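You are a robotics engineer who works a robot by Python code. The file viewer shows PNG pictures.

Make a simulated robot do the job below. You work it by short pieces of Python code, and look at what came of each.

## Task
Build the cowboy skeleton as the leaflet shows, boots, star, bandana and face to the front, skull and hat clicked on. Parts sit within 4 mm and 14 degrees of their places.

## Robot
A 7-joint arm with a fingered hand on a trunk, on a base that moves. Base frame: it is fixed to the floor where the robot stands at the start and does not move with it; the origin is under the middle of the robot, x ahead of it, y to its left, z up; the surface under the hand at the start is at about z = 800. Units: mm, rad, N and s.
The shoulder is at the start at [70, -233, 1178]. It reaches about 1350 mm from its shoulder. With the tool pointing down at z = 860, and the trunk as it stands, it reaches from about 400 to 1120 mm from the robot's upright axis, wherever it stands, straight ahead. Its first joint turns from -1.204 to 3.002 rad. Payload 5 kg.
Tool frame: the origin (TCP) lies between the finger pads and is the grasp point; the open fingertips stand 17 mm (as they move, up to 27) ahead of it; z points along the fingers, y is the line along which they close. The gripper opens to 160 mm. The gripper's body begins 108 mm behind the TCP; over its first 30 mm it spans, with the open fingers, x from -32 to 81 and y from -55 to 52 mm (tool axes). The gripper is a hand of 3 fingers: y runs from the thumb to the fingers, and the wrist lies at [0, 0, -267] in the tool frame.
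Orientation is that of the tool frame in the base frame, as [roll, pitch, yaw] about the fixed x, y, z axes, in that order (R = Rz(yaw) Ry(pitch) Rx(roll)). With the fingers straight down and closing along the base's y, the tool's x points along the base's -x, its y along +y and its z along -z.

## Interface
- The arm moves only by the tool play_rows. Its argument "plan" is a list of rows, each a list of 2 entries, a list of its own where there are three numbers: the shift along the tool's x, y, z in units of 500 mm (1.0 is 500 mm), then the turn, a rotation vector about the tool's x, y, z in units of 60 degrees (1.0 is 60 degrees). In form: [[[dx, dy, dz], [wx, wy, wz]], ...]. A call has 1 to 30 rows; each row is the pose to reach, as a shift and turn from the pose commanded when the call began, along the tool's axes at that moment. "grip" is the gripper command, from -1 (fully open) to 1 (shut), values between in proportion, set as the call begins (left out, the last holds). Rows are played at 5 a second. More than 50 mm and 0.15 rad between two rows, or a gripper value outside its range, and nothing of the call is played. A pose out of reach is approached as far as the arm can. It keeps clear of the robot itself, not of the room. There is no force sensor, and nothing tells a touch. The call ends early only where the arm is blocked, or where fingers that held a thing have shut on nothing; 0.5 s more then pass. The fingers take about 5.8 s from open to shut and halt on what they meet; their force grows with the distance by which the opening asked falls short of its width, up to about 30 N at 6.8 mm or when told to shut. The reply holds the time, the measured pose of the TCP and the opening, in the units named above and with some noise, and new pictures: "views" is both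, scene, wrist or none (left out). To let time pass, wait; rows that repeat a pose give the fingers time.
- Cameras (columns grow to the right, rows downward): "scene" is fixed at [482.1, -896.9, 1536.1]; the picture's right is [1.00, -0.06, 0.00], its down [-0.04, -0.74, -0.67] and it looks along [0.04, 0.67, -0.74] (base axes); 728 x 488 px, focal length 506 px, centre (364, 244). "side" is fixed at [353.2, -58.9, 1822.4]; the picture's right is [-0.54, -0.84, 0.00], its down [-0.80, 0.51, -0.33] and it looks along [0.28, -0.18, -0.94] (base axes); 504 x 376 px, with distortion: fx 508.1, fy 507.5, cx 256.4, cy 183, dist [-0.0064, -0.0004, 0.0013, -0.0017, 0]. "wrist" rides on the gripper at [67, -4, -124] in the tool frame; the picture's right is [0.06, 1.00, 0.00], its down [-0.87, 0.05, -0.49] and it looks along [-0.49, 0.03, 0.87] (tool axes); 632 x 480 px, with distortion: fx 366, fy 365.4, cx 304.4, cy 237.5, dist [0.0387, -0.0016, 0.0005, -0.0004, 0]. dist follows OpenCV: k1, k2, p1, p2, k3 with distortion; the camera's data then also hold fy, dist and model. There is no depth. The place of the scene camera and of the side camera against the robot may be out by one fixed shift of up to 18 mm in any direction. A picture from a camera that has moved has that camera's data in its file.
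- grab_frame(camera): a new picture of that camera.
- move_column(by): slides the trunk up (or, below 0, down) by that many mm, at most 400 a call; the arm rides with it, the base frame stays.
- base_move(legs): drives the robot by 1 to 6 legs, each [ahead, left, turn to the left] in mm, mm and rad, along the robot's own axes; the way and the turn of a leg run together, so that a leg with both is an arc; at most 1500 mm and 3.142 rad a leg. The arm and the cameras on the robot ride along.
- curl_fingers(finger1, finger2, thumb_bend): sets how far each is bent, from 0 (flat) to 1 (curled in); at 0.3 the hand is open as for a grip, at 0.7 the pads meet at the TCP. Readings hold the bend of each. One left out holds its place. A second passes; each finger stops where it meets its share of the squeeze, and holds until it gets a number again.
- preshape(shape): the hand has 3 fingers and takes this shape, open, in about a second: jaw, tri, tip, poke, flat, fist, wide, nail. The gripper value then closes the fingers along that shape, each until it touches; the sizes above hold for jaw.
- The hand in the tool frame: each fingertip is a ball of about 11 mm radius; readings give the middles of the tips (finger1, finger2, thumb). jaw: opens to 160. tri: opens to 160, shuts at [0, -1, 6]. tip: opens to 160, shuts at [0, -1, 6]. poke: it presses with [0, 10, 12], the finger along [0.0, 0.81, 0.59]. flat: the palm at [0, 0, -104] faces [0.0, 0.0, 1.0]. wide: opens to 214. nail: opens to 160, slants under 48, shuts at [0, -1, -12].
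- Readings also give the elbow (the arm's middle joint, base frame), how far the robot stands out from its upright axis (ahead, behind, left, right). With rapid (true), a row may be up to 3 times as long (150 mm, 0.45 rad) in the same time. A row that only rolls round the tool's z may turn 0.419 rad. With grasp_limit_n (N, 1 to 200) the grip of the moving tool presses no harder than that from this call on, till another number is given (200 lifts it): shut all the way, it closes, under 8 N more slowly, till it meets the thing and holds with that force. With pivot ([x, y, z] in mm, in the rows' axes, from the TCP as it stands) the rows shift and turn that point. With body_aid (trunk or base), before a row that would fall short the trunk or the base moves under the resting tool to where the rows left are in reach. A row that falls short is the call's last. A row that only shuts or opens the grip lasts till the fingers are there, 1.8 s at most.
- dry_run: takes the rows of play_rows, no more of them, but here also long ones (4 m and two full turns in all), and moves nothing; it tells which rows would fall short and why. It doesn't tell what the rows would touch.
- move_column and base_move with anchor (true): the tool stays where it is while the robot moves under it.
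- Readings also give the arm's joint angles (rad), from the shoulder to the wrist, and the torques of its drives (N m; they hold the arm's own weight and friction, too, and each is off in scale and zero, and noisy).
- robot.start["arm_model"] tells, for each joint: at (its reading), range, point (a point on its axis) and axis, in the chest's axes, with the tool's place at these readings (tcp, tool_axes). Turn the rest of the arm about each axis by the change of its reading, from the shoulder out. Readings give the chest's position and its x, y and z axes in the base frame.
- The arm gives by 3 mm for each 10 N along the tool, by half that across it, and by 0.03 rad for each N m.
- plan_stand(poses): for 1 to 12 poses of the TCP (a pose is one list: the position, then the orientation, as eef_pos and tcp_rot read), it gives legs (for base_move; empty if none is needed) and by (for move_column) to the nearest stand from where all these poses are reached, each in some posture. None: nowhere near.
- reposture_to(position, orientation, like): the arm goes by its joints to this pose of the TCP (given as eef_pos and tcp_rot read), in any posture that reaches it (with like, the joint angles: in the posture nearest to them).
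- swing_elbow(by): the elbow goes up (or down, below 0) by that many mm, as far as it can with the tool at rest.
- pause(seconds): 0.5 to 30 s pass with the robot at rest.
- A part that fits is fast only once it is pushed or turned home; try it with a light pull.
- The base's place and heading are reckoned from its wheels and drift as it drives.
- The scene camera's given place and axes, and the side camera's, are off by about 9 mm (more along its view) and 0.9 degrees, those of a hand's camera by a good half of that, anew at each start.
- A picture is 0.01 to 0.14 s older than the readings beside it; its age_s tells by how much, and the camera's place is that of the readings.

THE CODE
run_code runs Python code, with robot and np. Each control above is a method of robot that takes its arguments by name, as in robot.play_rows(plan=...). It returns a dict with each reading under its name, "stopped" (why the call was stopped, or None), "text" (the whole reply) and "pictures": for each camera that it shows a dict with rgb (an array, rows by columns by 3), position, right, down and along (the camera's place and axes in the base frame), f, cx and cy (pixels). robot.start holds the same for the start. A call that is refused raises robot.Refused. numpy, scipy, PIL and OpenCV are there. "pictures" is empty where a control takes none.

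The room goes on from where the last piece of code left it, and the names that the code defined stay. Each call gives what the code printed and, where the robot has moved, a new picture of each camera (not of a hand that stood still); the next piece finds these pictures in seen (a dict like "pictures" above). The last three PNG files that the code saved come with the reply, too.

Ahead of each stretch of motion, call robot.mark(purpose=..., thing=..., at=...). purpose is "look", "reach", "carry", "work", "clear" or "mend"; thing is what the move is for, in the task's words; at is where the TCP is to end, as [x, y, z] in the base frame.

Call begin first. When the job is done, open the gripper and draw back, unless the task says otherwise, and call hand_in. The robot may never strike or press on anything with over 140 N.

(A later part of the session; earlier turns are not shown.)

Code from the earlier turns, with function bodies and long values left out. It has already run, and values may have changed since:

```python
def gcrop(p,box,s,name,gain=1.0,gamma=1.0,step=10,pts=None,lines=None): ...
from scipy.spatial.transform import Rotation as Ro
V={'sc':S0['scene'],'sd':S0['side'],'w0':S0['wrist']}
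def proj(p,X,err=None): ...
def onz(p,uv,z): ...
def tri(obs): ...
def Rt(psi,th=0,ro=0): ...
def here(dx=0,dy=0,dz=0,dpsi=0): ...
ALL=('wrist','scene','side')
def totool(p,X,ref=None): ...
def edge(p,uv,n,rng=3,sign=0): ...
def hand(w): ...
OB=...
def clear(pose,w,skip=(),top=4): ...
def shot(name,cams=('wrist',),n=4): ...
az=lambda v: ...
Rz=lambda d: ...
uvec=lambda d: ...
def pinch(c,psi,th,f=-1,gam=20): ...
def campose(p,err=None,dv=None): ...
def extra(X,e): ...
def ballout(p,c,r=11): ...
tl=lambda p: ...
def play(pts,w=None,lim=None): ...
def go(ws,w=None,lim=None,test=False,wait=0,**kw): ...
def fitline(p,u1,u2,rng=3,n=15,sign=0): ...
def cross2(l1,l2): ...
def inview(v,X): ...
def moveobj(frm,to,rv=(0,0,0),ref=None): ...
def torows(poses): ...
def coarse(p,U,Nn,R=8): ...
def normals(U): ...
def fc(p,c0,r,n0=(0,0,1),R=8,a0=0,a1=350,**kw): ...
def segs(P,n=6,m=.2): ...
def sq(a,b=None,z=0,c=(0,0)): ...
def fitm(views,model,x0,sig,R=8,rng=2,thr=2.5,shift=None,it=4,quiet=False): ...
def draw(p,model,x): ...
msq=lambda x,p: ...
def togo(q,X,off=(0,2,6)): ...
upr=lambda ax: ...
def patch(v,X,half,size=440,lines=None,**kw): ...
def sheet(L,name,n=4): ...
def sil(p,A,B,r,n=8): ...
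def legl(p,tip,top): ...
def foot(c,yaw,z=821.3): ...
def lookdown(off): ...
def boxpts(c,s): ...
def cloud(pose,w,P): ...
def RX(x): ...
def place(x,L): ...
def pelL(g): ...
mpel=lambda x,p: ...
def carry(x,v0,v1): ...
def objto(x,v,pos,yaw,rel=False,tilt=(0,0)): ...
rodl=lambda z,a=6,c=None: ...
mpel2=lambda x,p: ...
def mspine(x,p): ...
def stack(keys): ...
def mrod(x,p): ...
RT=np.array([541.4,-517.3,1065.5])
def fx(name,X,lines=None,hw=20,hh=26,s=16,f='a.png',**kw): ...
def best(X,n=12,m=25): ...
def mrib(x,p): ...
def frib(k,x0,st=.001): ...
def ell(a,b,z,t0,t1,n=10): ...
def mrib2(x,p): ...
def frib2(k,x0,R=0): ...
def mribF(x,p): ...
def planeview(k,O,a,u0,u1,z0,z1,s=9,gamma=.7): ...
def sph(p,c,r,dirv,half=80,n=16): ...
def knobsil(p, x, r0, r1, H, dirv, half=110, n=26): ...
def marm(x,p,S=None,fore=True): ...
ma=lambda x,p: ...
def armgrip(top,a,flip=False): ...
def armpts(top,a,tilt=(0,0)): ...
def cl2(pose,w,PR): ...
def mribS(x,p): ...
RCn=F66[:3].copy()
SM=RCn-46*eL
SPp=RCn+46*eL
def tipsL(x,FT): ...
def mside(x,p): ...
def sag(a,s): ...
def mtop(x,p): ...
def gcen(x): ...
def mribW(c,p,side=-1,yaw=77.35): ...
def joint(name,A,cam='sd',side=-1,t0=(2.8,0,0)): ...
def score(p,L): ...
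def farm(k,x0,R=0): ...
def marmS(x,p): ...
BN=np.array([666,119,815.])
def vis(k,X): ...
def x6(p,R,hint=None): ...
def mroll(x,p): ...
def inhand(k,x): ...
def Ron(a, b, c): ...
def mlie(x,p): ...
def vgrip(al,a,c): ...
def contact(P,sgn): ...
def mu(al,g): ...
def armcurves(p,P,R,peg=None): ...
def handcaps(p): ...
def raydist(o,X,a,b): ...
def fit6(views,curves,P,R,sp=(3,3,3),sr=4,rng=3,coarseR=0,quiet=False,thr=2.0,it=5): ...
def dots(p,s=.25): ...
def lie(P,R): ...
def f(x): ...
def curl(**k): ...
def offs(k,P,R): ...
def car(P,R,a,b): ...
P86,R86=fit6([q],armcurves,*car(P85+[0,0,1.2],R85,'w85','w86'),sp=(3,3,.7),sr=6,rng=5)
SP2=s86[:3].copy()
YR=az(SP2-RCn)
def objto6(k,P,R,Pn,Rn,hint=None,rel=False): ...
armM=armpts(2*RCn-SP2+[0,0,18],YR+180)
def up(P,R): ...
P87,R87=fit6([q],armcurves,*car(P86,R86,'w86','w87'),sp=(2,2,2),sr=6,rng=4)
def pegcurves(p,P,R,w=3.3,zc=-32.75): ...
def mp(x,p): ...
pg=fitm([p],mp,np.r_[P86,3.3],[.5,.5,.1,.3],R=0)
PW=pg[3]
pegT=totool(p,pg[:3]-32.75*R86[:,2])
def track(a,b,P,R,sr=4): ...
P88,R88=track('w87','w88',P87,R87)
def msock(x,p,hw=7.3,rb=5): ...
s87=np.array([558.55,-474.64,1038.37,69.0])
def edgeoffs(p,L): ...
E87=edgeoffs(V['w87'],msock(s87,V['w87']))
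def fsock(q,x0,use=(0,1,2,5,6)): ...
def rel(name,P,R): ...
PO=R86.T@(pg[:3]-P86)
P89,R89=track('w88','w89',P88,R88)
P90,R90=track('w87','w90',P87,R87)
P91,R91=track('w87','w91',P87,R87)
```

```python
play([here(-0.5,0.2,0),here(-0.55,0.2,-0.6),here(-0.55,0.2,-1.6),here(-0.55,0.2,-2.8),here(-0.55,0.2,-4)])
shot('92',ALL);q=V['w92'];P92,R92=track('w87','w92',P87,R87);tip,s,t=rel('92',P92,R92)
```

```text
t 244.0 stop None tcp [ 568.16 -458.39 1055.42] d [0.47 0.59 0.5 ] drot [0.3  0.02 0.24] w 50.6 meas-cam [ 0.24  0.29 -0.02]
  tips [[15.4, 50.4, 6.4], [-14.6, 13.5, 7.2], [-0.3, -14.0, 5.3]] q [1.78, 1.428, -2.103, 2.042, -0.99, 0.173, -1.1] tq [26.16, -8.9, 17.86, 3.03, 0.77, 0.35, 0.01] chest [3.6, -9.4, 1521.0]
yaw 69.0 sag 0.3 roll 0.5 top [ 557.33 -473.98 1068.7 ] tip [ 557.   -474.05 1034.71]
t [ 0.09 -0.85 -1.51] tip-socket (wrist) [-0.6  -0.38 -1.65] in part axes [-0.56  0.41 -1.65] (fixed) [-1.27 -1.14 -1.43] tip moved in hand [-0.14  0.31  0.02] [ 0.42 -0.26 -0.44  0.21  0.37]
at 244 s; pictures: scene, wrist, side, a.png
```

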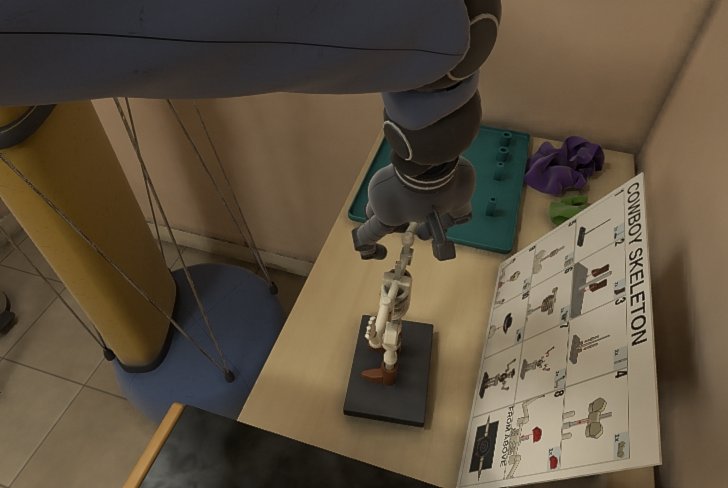

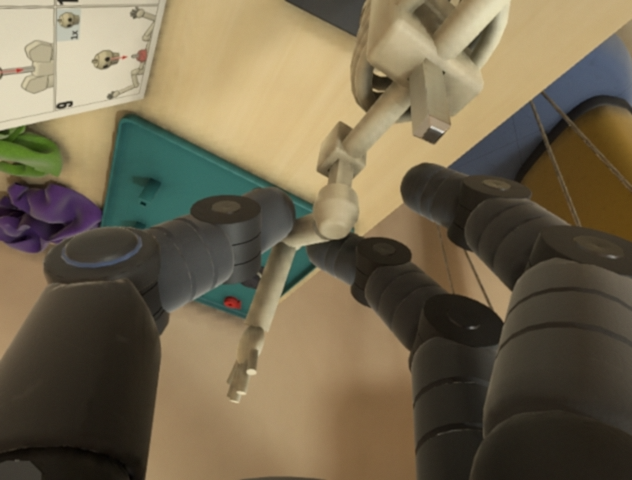

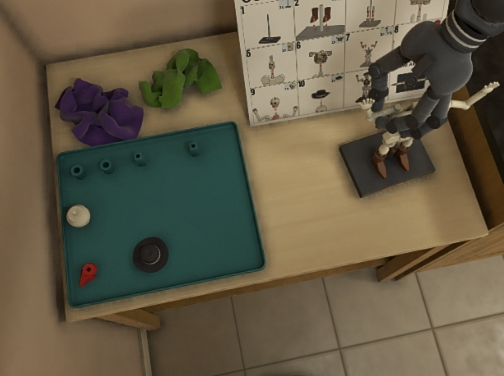

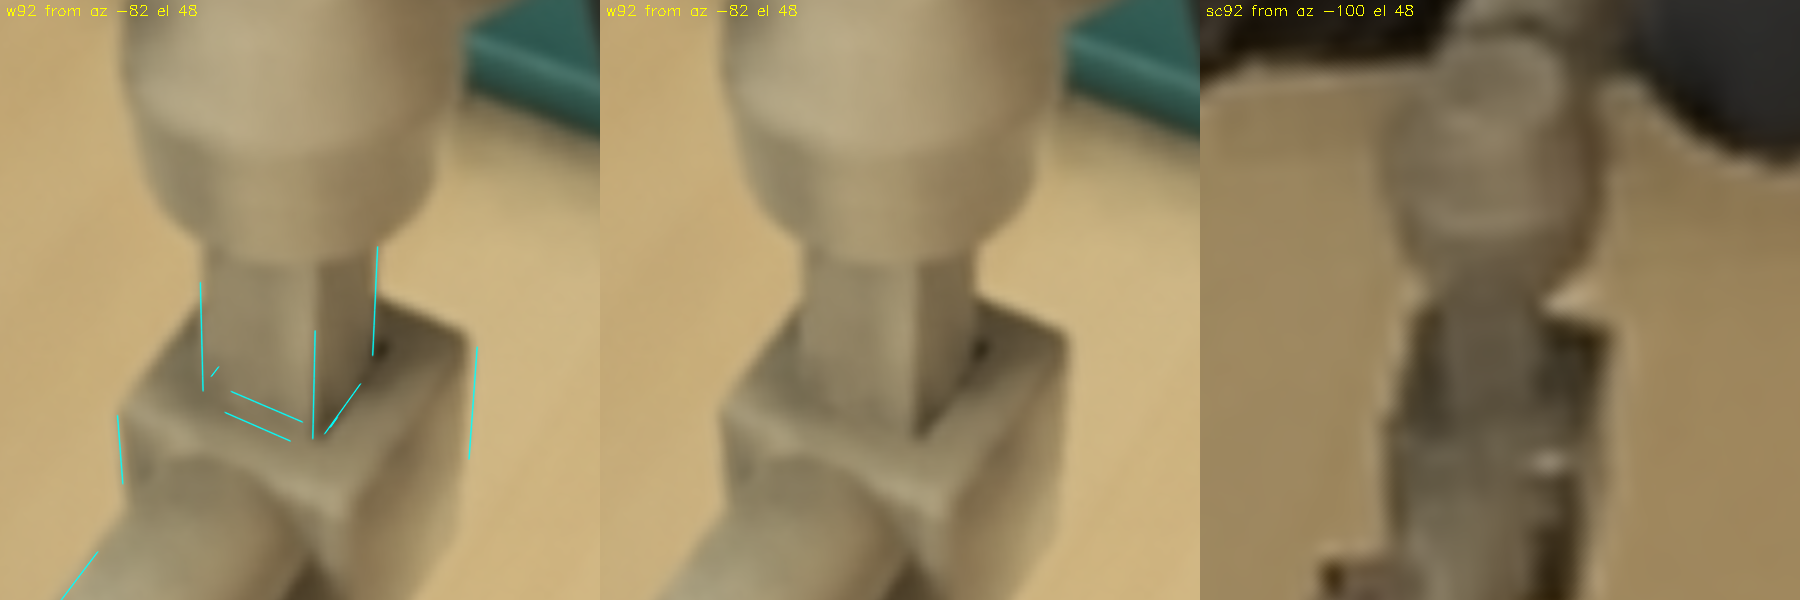

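```python
go([here(0.2,0.35,-6)],v=2,ramp=1)
shot('93',ALL);q=V['w93'];P93,R93=track('w92','w93',P92,R92);tip,s,t=rel('93',P93,R93)
assert abs(np.degrees(np.arcsin(R93[2,0])))<2.0
go([here(0,0,-6.8)],v=2.3,ramp=1)
shot('94',ALL);q=V['w94'];P94,R94=track('w93','w94',P93,R93);tip,s,t=rel('94',P94,R94)
```

```text
t 245.3 stop None tcp [ 568.73 -459.29 1049.54] d [ 0.84 -0.65  0.63] drot [0.1  0.11 0.08] w 50.6 meas-cam [-0.93 -0.31 -1.54]
  tips [[15.4, 50.4, 6.4], [-14.6, 13.5, 7.2], [-0.3, -14.0, 5.3]] q [1.768, 1.424, -2.107, 2.039, -0.977, 0.168, -1.103] tq [25.85, -7.93, 17.03, 2.76, 0.58, 0.2, -0.16] chest [3.6, -9.3, 1521.0]
yaw 67.2 sag 2.6 roll 1.7 top [ 558.49 -473.33 1064.11] tip [ 556.96 -474.38 1030.16]
t [ 0.69  3.89 -0.37] tip-socket (wrist) [-0.25  1.32 -5.06] in part axes [ 1.35  0.6  -5.02] (fixed) [-0.38  3.15 -4.84] tip moved in hand [-1.26  0.61 -0.92] [-0.95  0.94  0.73 -1.27 -0.16]
Traceback (most recent call last):
  File "code137", line 3, in <module>
    assert abs(np.degrees(np.arcsin(R93[2,0])))<2.0
           ^^^^^^^^^^^^^^^^^^^^^^^^^^^^^^^^^^^^^^^^
AssertionError
at 245 s; pictures: scene, wrist, side, a.png
```

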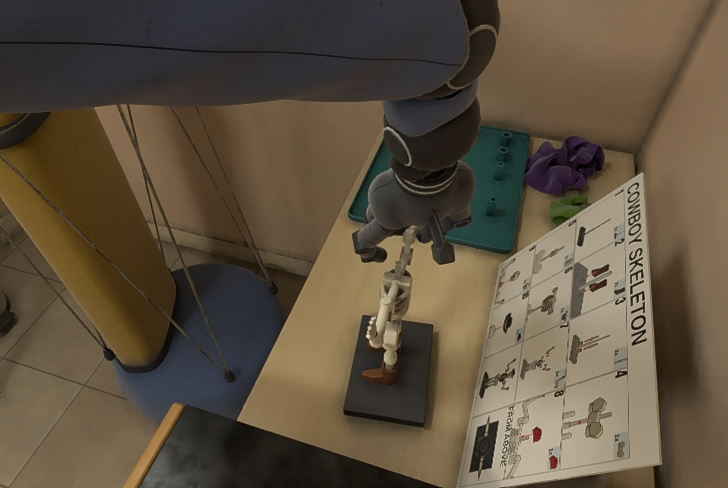

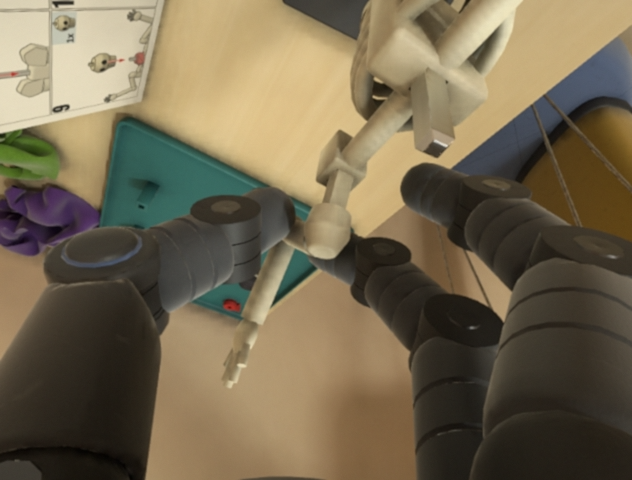

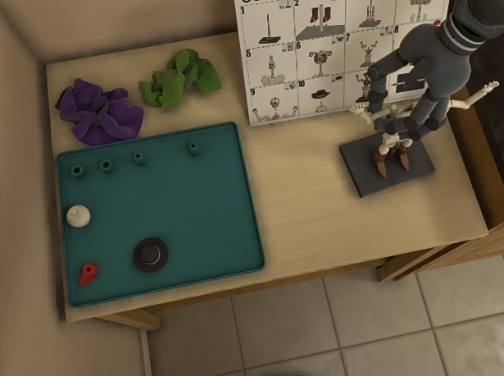

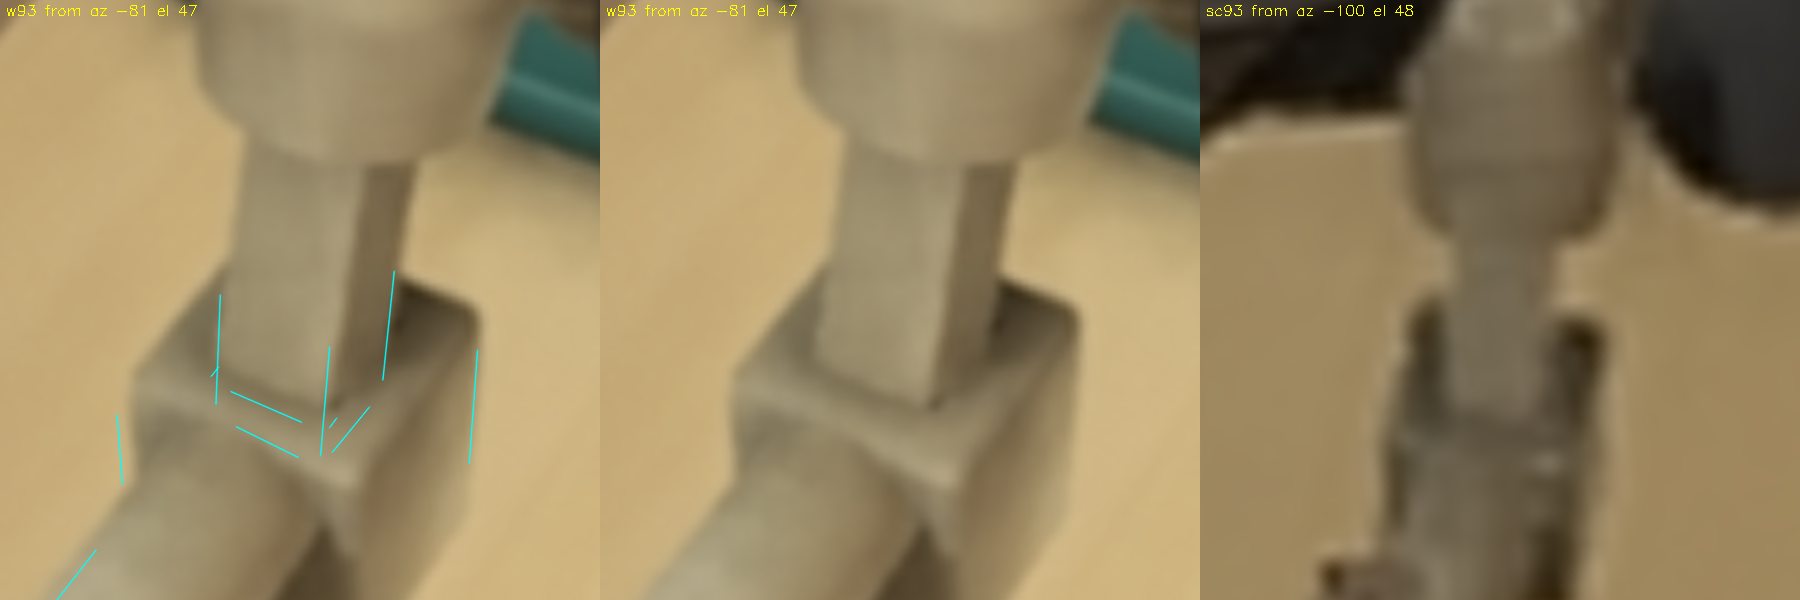

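```python
def track2(a,b,P,R,angs=(0,4,8,12,16)):
    P,R=car(P,R,a,b);g=P+R@[27,0,-16];c=[]
    for an in angs:
        Q=Ro.from_rotvec(np.radians(an)*R[:,1]).as_matrix();o=fit6([V[b]],armcurves,g+Q@(P-g),Q@R,sp=(1,1,1),sr=4,rng=4,quiet=True,it=4);c.append((fit6.score,o))
    print([round(a[0]) for a in c]);o=fit6([V[b]],armcurves,*max(c,key=lambda a:a[0])[1],sp=(1,1,1),sr=4,rng=2,it=3);up(*o);return o
P93,R93=track2('w92','w93',P92,R92);offs('w93',P93,R93)
gcrop(q,(200,100,400,400),4,'b.png',step=20,lines=[proj(q,c) for c in dots(q)])
sheet([gcrop(V[k],(305,115,380,200),8,None,step=10,gamma=1.4,gain=1.3) for k in('w91','w92','w93')],'a.png')
```

```text
[55, 69, 101, 99, 85]
fit6 [ 560.4  -469.41 1069.37] drot [-0.67  0.17  0.13] sd [0.08 0.26 0.23 0.18 0.14 0.11] n 140 res 0.26 score 99.0
yaw 69.2 sag 13.5 roll 0.4 top [ 560.4  -469.41 1069.37] tip [ 557.32 -476.72 1036.3 ]
w93 mid s 18.8 n -0.9 y -1.1 | f2 s 17.7 n -1.3 y 14.8 | th s 17.5 n -1.7 y -16.2
at 245 s; pictures: b.png, a.png
```

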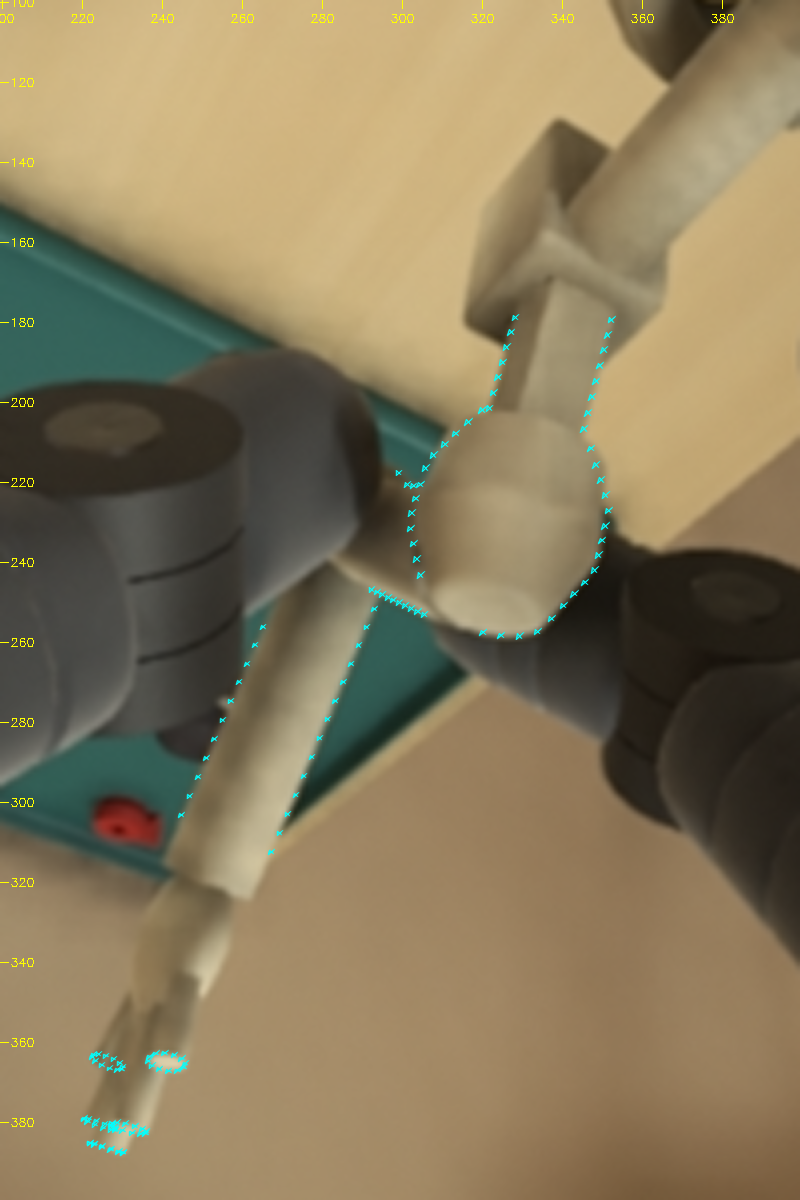

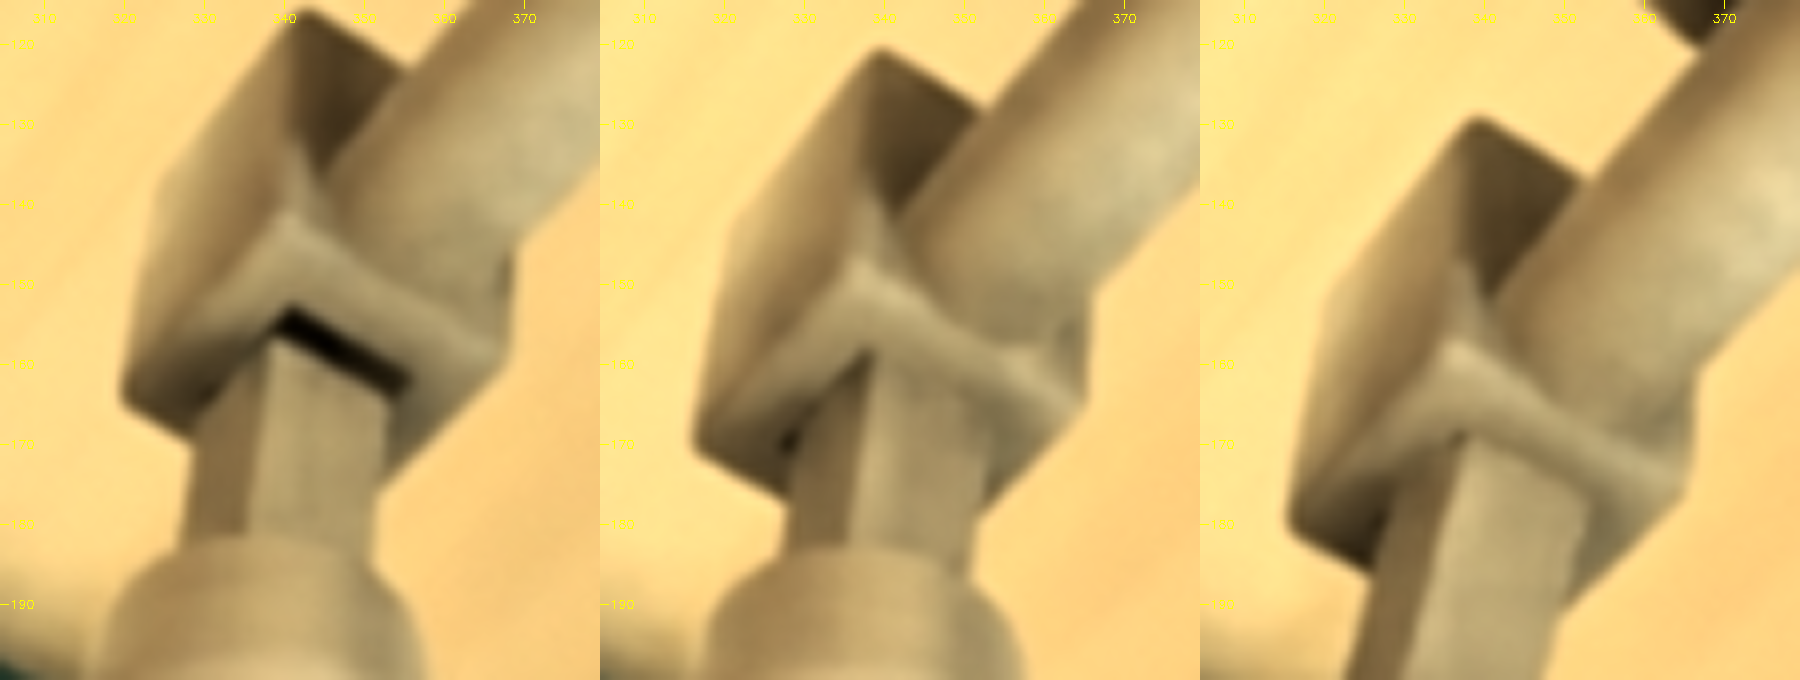

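```python
tip=P93-32.75*R93[:,2];eu=np.r_[uvec(YR)[:2],0];ey=np.cross([0,0,1],eu)
Fin=moveobj(tip,tip+eu-[0,0,15],-13*ey,ref=q['tcp']);print(Fin,clear(Fin,80,top=3),cl2(Fin,80,armM))
OB['ribs']=(RCn-[0,0,25],RCn-[0,0,45],27);print(clear(Fin,80,top=3))
go([moveobj(tip,tip+eu*.8,-1*ey,ref=q['tcp']),moveobj(tip,tip+eu*1.0-[0,0,0.7],-6*ey,ref=q['tcp'])],v=.8,wv=1.3,blend=.3,ramp=1)
shot('94',ALL);q=V['w94'];P94,R94=track2('w93','w94',P93,R93,(-3,0,3))
def look3(ks):
    sheet([patch('w'+k,onz(V['w'+k],proj(V['w'+k],c),c[2]),16,500,gamma=1.3,gain=1.2) for k,c in ks]+[patch('sc'+k,SP2+[0,0,6],16,500,gamma=1,gain=1.2) for k,c in ks],'a.png',len(ks))
look3([('93',P93-28*R93[:,2]),('94',P94-28*R94[:,2])])
```

```text
[ 567.09 -460.71 1038.12  281.77   33.3    14.49] [(14.7, 'rib', 'f15d'), (16.9, 'ribtop', 'f15m'), (22.5, 'rod', 'f15p')] (33.8, 'f15p')
[(9.4, 'ribs', 'f15d'), (14.7, 'rib', 'f15d'), (16.9, 'ribtop', 'f15m')]
t 246.7 stop None tcp [ 568.15 -459.63 1049.87] d [ 0.4  -0.65 -0.38] drot [-0.19 -0.12  0.1 ] w 50.6 meas-cam [-0.35 -0.27  0.73]
  tips [[15.4, 50.4, 6.4], [-14.6, 13.5, 7.2], [-0.3, -14.0, 5.3]] q [1.747, 1.468, -2.103, 2.019, -0.904, 0.236, -1.161] tq [24.59, -7.01, 18.24, 3.4, 1.17, 0.54, -0.03] chest [3.3, -9.6, 1521.0]
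[99, 82, 71]
fit6 [ 558.14 -473.14 1065.78] drot [ 0.13 -0.02 -0.04] sd [0.07 0.25 0.21 0.2  0.12 0.12] n 140 res 0.31 score 99.0
yaw 68.8 sag 2.6 roll 0.0 top [ 558.14 -473.14 1065.78] tip [ 557.56 -474.58 1031.81]
at 247 s; pictures: scene, wrist, side, a.png
```

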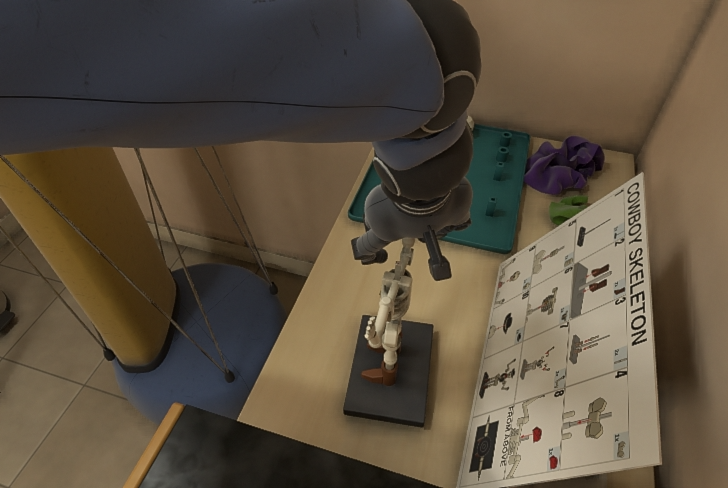

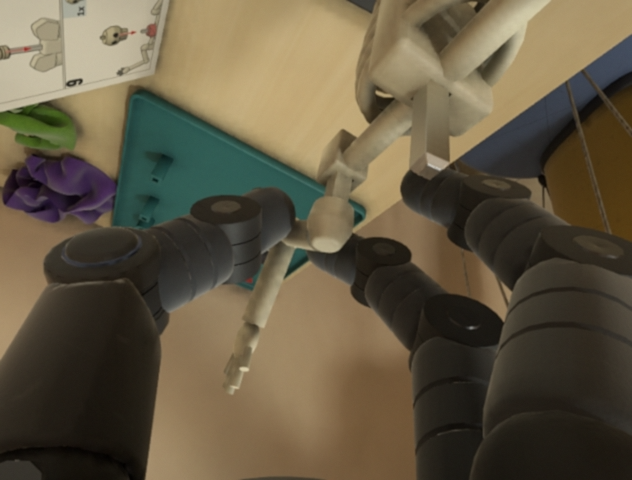

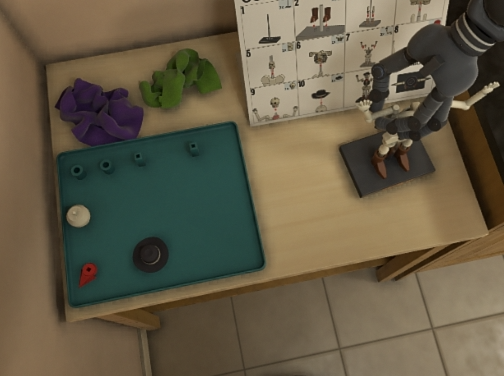

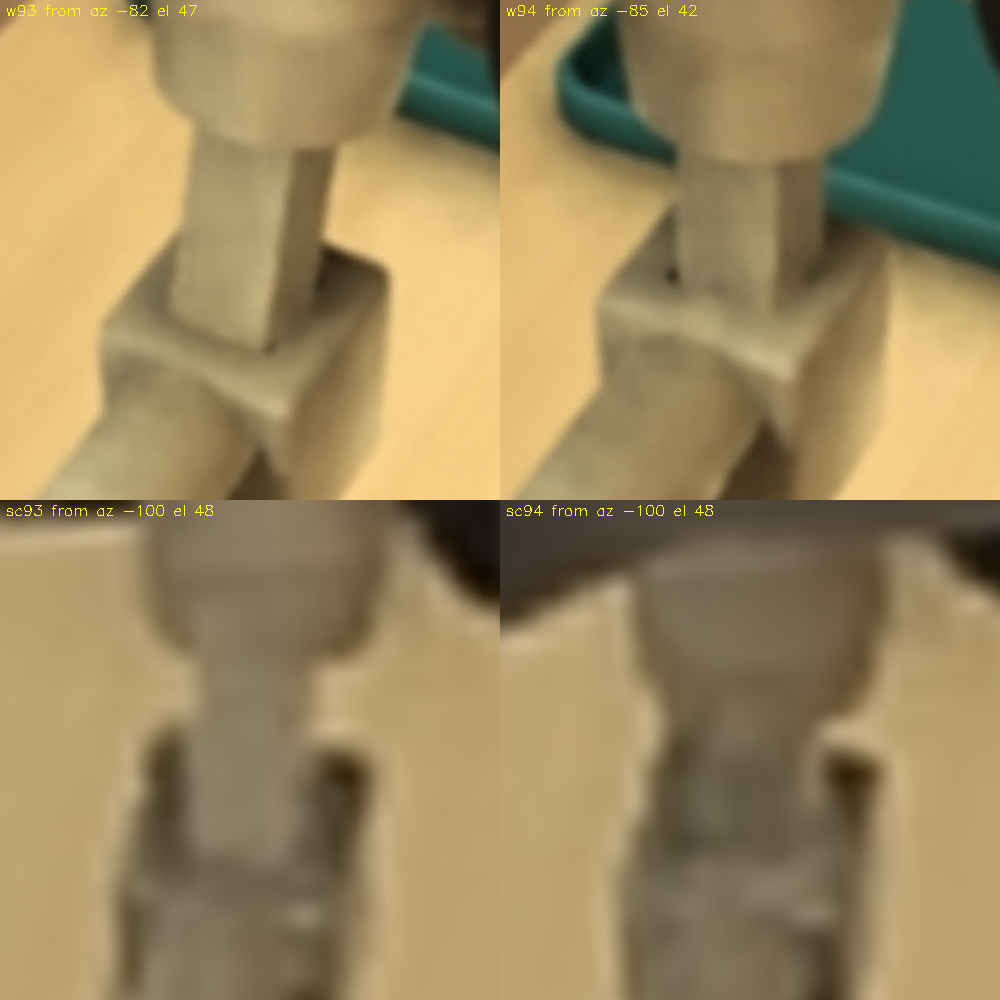

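```python
tip=P94-32.75*R94[:,2]
go([moveobj(tip,tip-eu*.1-[0,0,1],-1.2*ey,ref=q['tcp']),moveobj(tip,tip-eu*.1-[0,0,5],-1.8*ey,ref=q['tcp'])],v=1.5,wv=1.3,blend=.3,ramp=1)
shot('95',ALL);q=V['w95'];P95,R95=track2('w94','w95',P94,R94,(-3,0,3,7));offs('w95',P95,R95)
look3([('94',P94-28*R94[:,2]),('95',P95-24*R95[:,2])])
```

```text
t 247.9 stop None tcp [ 567.92 -458.94 1045.48] d [ 0.39  0.63 -0.31] drot [-0.16  0.09  0.15] w 50.6 meas-cam [ 0.18 -0.56  0.42]
  tips [[15.4, 50.4, 6.4], [-14.6, 13.5, 7.2], [-0.3, -14.0, 5.3]] q [1.731, 1.475, -2.107, 2.009, -0.873, 0.255, -1.175] tq [24.03, -6.71, 17.88, 3.55, 1.13, 0.49, -0.09] chest [3.3, -9.6, 1521.0]
[98, 97, 97, 80]
fit6 [ 558.17 -472.56 1062.3 ] drot [-0.09  0.02  0.04] sd [0.07 0.26 0.19 0.17 0.12 0.11] n 140 res 0.26 score 97.0
yaw 69.2 sag 3.4 roll 0.2 top [ 558.17 -472.56 1062.3 ] tip [ 557.35 -474.43 1028.36]
w95 mid s 18.5 n -0.5 y -1.1 | f2 s 17.4 n -1.0 y 14.8 | th s 17.2 n -1.4 y -16.2
at 248 s; pictures: scene, wrist, side, a.png
```

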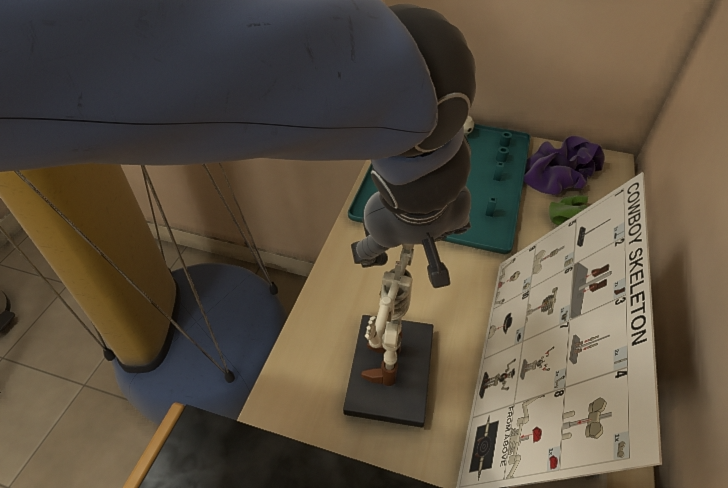

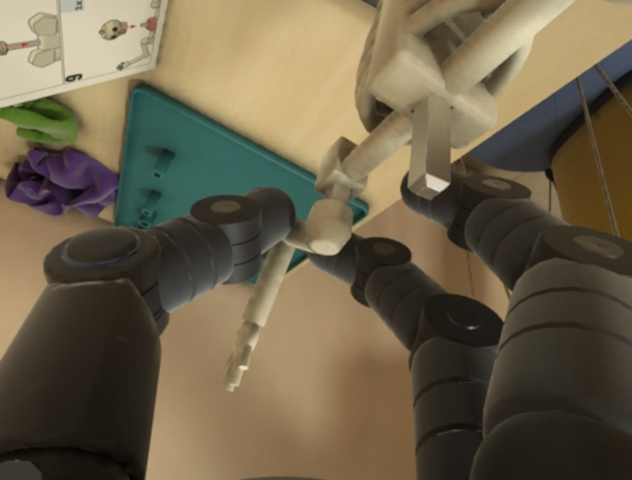

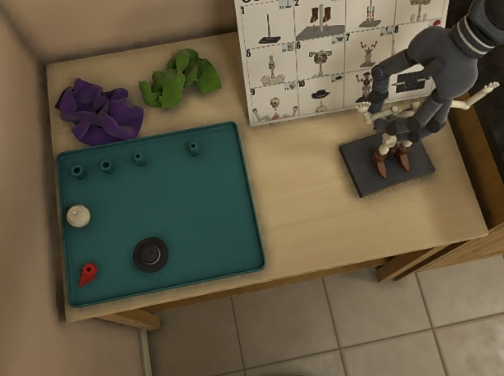

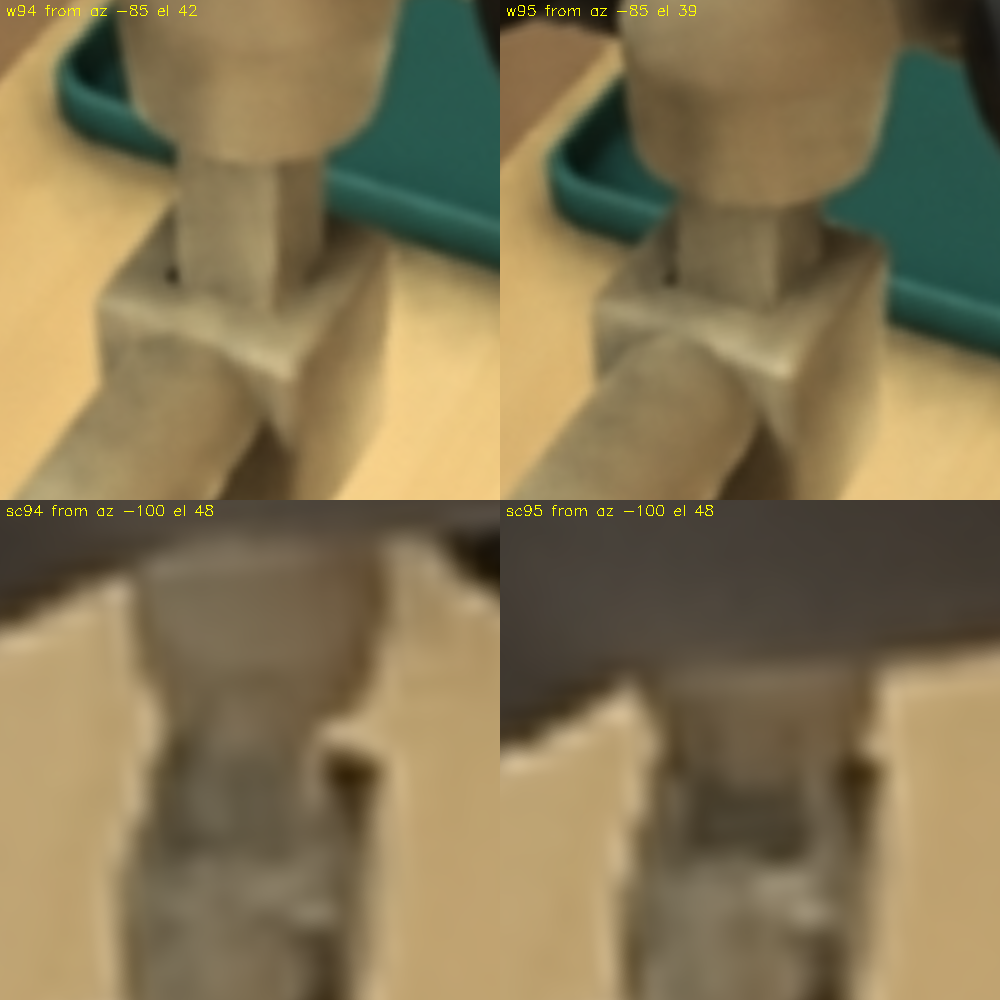

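```python
tip=P95-32.75*R95[:,2]
go([moveobj(tip,tip+ey*.5-eu*.1-[0,0,1.2],-2*ey,ref=q['tcp']),moveobj(tip,tip+ey*.6-eu*.1-[0,0,8.8],-3*ey,ref=q['tcp'])],v=1.8,wv=1.3,blend=.3,ramp=1)
shot('96',ALL);q=V['w96'];P96,R96=track2('w95','w96',P95,R95,(-3,0,3,7));offs('w96',P96,R96)
look3([('95',P95-24*R95[:,2]),('96',P96-17*R96[:,2])])
```

```text
t 249.6 stop None tcp [ 568.05 -460.01 1038.57] d [1.42 0.24 0.65] drot [-0.07 -0.16 -0.26] w 50.6 meas-cam [0.05 0.01 0.13]
  tips [[15.4, 50.4, 6.4], [-14.6, 13.5, 7.2], [-0.3, -14.0, 5.3]] q [1.705, 1.492, -2.112, 1.995, -0.81, 0.29, -1.201] tq [23.45, -4.78, 17.71, 4.22, 1.2, 0.57, -0.09] chest [3.5, -9.6, 1521.0]
[90, 90, 78, 65]
fit6 [ 557.73 -474.33 1054.15] drot [ 0.09 -0.   -0.03] sd [0.06 0.29 0.2  0.19 0.13 0.12] n 139 res 0.44 score 90.0
yaw 69.0 sag -0.2 roll -0.2 top [ 557.73 -474.33 1054.15] tip [ 557.85 -474.26 1020.15]
w96 mid s 18.7 n -0.5 y -1.2 | f2 s 17.6 n -0.9 y 14.7 | th s 17.4 n -1.4 y -16.3
at 250 s; pictures: scene, wrist, side, a.png
```

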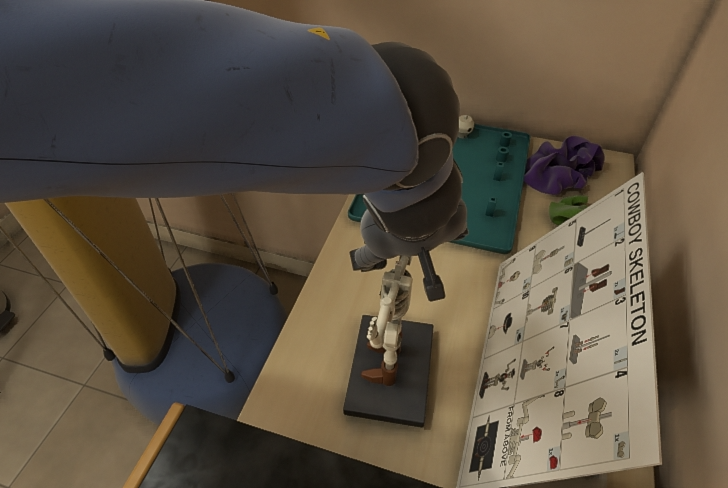

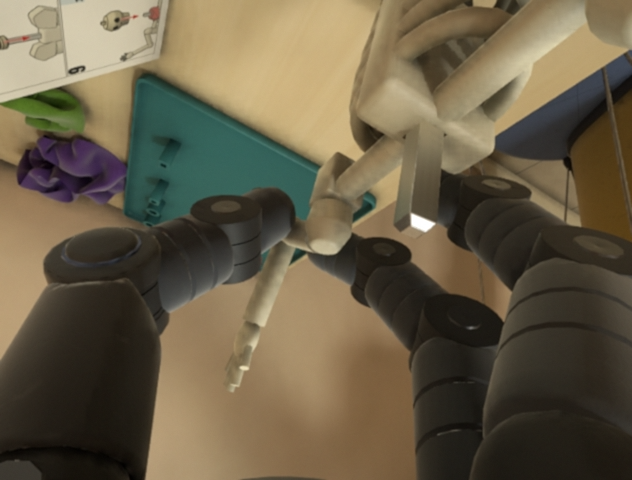

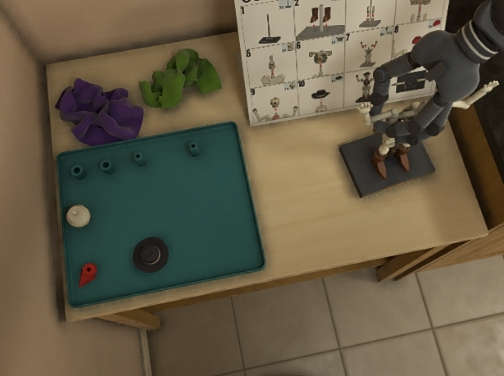

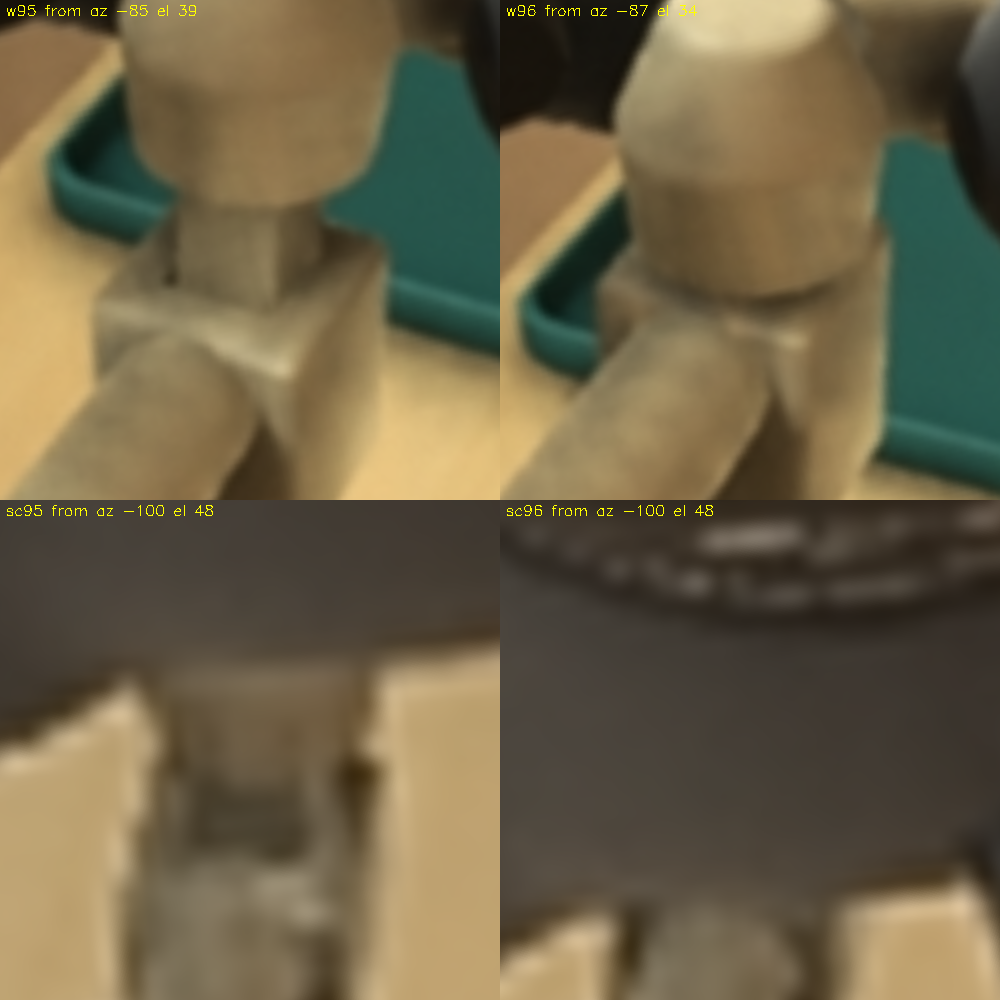

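```python
c=P96-46*np.r_[uvec(69)[:2],0]
W=[moveobj(c,c-[0,0,.5],(0,0,a),ref=q['tcp']) for a in(4.15,8.3)]
robot.mark(purpose='mend',thing='ribcage',at=[float(a) for a in W[-1][:3]])
go(W,v=3,wv=2,blend=.2,ramp=1.5)
shot('97',ALL);q=V['w97'];P97,R97=track2('w96','w97',P96,R96,(0,))
Pf,Rf=fit6([V['sd97']],armcurves,P97,R97,sp=(2,2,.3),sr=1,rng=2);up(Pf,Rf);print(az(Pf-RCn),az(P97-RCn))
gcrop(V['sc97'],(340,220,460,400),5,'a.png',step=20,lines=[proj(V['sc97'],c) for _,c in armcurves(V['sc97'],SM+[0,0,18],RX(np.r_[0,0,0,257.35,sag(257.35,2.5)]))[0]])
```

```text
t 251.3 stop None tcp [ 558.5  -456.64 1037.78] d [0.42 0.36 0.35] drot [ 0.12  0.03 -0.11] w 50.6 meas-cam [1.3  0.54 1.42]
  tips [[15.4, 50.4, 6.4], [-14.6, 13.5, 7.2], [-0.3, -14.0, 5.3]] q [1.703, 1.461, -2.107, 1.967, -0.873, 0.354, -1.333] tq [24.4, -4.8, 18.25, 3.81, 0.93, 0.78, 0.01] chest [3.5, -9.5, 1521.0]
[86]
fit6 [ 550.66 -472.14 1053.15] drot [-0. -0. -0.] sd [0.1  0.32 0.21 0.2  0.14 0.13] n 135 res 0.41 score 86.0
yaw 77.8 sag -0.5 roll 0.3 top [ 550.66 -472.14 1053.15] tip [ 550.55 -471.8  1019.15]
fit6 [ 550.93 -472.23 1053.1 ] drot [-0.94 -0.35 -0.16] sd [0.28 0.28 0.3  0.26 0.38 0.43] n 144 res 0.32 score 93.0
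yaw 77.6 sag 0.3 roll -0.2 top [ 550.93 -472.23 1053.1 ] tip [ 551.02 -472.45 1019.11]
78.40567700227274 78.75182798624229
at 251 s; pictures: scene, wrist, side, a.png
```

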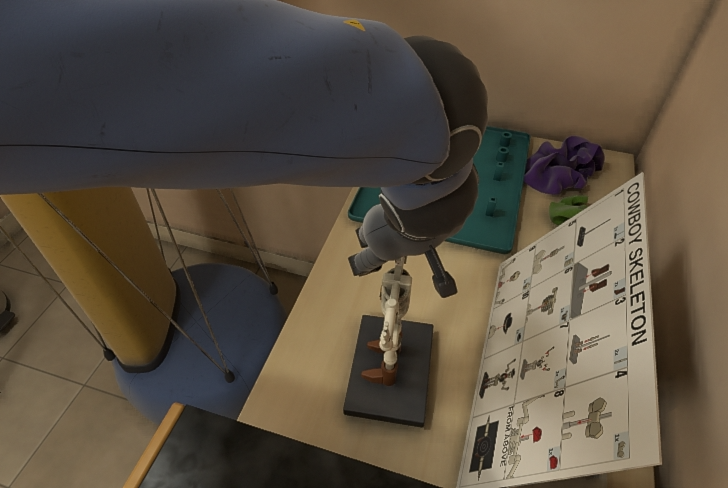

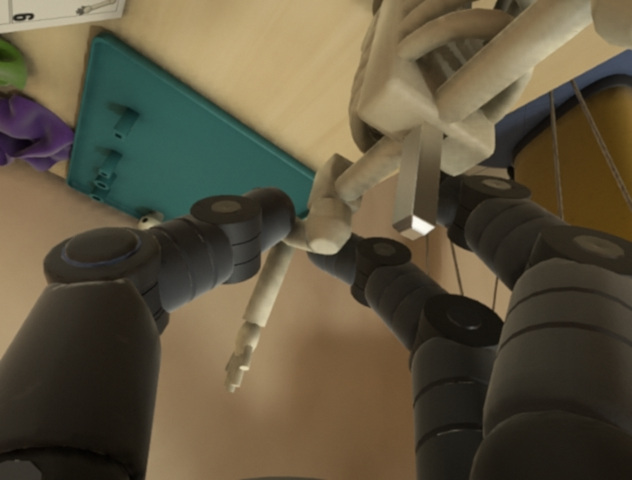

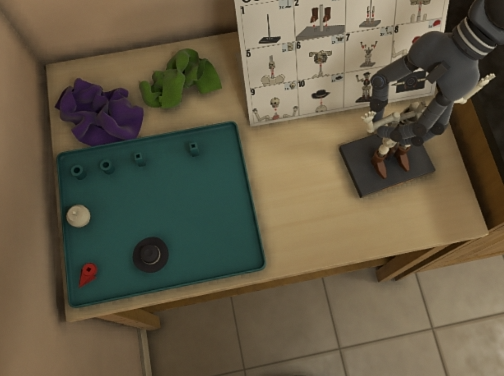

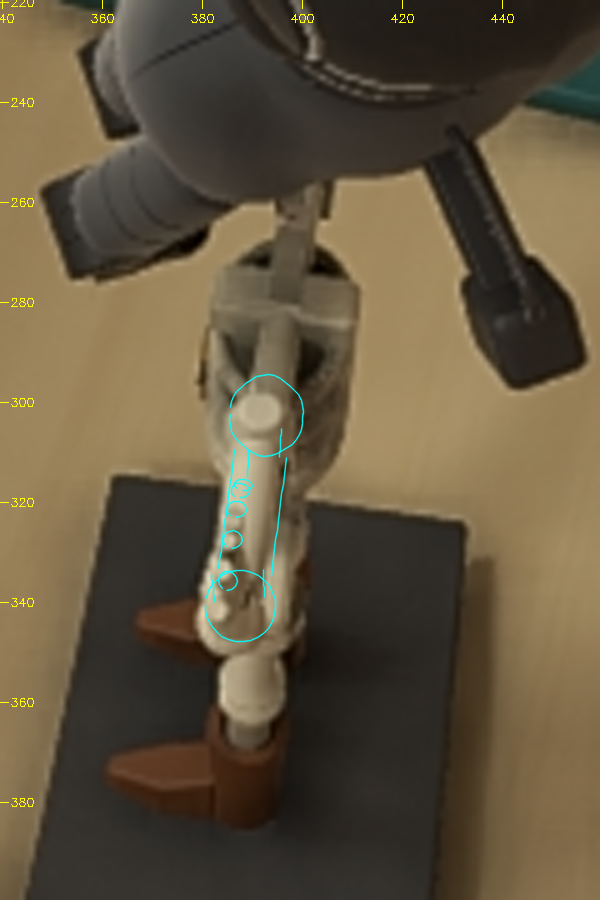

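```python
for k in('w0','w36','sdT'):
    x=fitm([V[k]],msq,[666,119,820,119,7.4],[3,3,.01,8,.01],R=4)
def onp(k,X,half,size,px):
    p=V[k];X=np.array(X,float);o,_=campose(p);d=X-o;d/=np.linalg.norm(d);r=np.cross(d,[0,0,1]);r/=np.linalg.norm(r);dn=np.cross(d,r)
    return proj(p,X+(px[0]/(size-1)*2-1)*half*r+(px[1]/(size-1)*2-1)*half*dn)
T=lambda d:tri({k:onp(k,BN,32,380,(u%380,v%380)) for k,(u,v) in d.items()})
hole=T({'w36':(576,175),'w0':(952,177),'w11':(173,544),'sdT':(945,940)});tp=T({'w36':(642,99),'w0':(810,64),'w11':(10,578)});cr=T({'w0':(850,251),'w11':(78,628),'sdT':(905,1068)});cr2=T({'w36':(686,230),'sdT':(915,868)})
a=az(tp-hole);print(hole,a,[(Rz(a).T@(p-hole)).round(1) for p in(tp,cr,cr2)])
def hand3(w1,w2,wt):
    o=[hand(w) for w in(w1,w2,wt)];X=o[2][0].copy();nm=o[0][2]
    for i,n in enumerate(nm):
        if n.startswith('f15'):X[i]=o[0][0][i]
        if n.startswith('f-15'):X[i]=o[1][0][i]
    return X,o[0][1],nm
def skel():
    P=[];r=[]
    for t,a in((SM,257.35),(SPp,77.35)):p_,r_=armpts(t+[0,0,18],a);P+=list(p_);r+=list(r_)
    def seg(a,b,rr,n=12):
        for t in np.linspace(0,1,n):P.append(RCn+Rz(167.3)@(np.array(a)*(1-t)+np.array(b)*t));r.append(rr)
    seg((0,-46,-6),(0,46,-6),5.5,30);seg((0,46,-8),(0,46,-10),10);seg((0,-46,-8),(0,-46,-10),10);seg((-12,0,-6),(12,0,-6),8.5);seg((0,0,0),(0,0,26),4.6)
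    for z in(-19,-30,-41,-52):
        for c in ell(16,26,z,0,350,30):P.append(RCn+Rz(167.3)@c);r.append(4)
    return np.array(P),np.array(r)
SK=skel()
def cl3(pose,w,PR=None):
    PR=PR or SK;X,r,nm=hand3(*(w if hasattr(w,'__len__') else (w,w,w)));X=pose[:3]+X@Rt(*pose[3:]).T;d=(np.linalg.norm(X[:,None]-PR[0][None],axis=2)-PR[1]).min(1)-r;return round(float(d.min()),1),nm[d.argmin()]
for th in(-27,-20):
    GBn=pinch(hole-[0,0,2.5],a,th,-1,16);PBn=pinch(np.r_[RT[:2],1060],167.3,th,-1,18)
    print(th,GBn.round(1),clear(GBn,42,top=2),PBn.round(1),[cl3(PBn+[0,0,z,0,0,0],w) for z in(0,-3) for w in(24,30)])
    go([here(0,0,70),here(0,60,95,-10),GBn+[0,0,40,0,0,0],GBn,GBn+[0,-30,100,0,0,0],PBn+[0,0,75,0,0,0],PBn],test=True)
```

```text
fit [666.52 118.35 820.   118.61   7.4 ] sd [0.12 0.11 0.01 2.81 0.01] n 24 / 24 res 0.11
fit [668.5  118.06 820.   117.91   7.4 ] sd [0.09 0.12 0.01 2.24 0.01] n 24 / 24 res 0.07
fit [665.79 119.34 820.   119.3    7.4 ] sd [0.23 0.22 0.01 4.86 0.01] n 24 / 24 res 0.05
[665.66 120.13 818.33] 118.146147305824 [array([ 40.2,   0. , -12. ]), array([  5.4,  18.7, -11.6]), array([  5.6, -18.3, -12.9])]
-27 [662.2 122.8 824.  136.  -25.9  -8. ] [(14.7, 'wall', 'f15d'), (33.5, 'skull', 'f-15m')] [ 537.1 -518.4 1068.2  187.3  -25.6   -8.9] [(5.5, 'td'), (3.0, 'td'), (3.7, 'td'), (1.3, 'td')]
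51 rows: every row is in reach
-20 [661.7 123.7 823.5 135.1 -19.2  -5.7] [(10.4, 'wall', 'f15m'), (39.5, 'skull', 'f-15m')] [ 536.2 -518.2 1067.6  186.4  -19.    -6.4] [(5.5, 'td'), (3.0, 'td'), (3.8, 'td'), (1.4, 'td')]
51 rows: every row is in reach
at 251 s; pictures: scene, wrist, side
```

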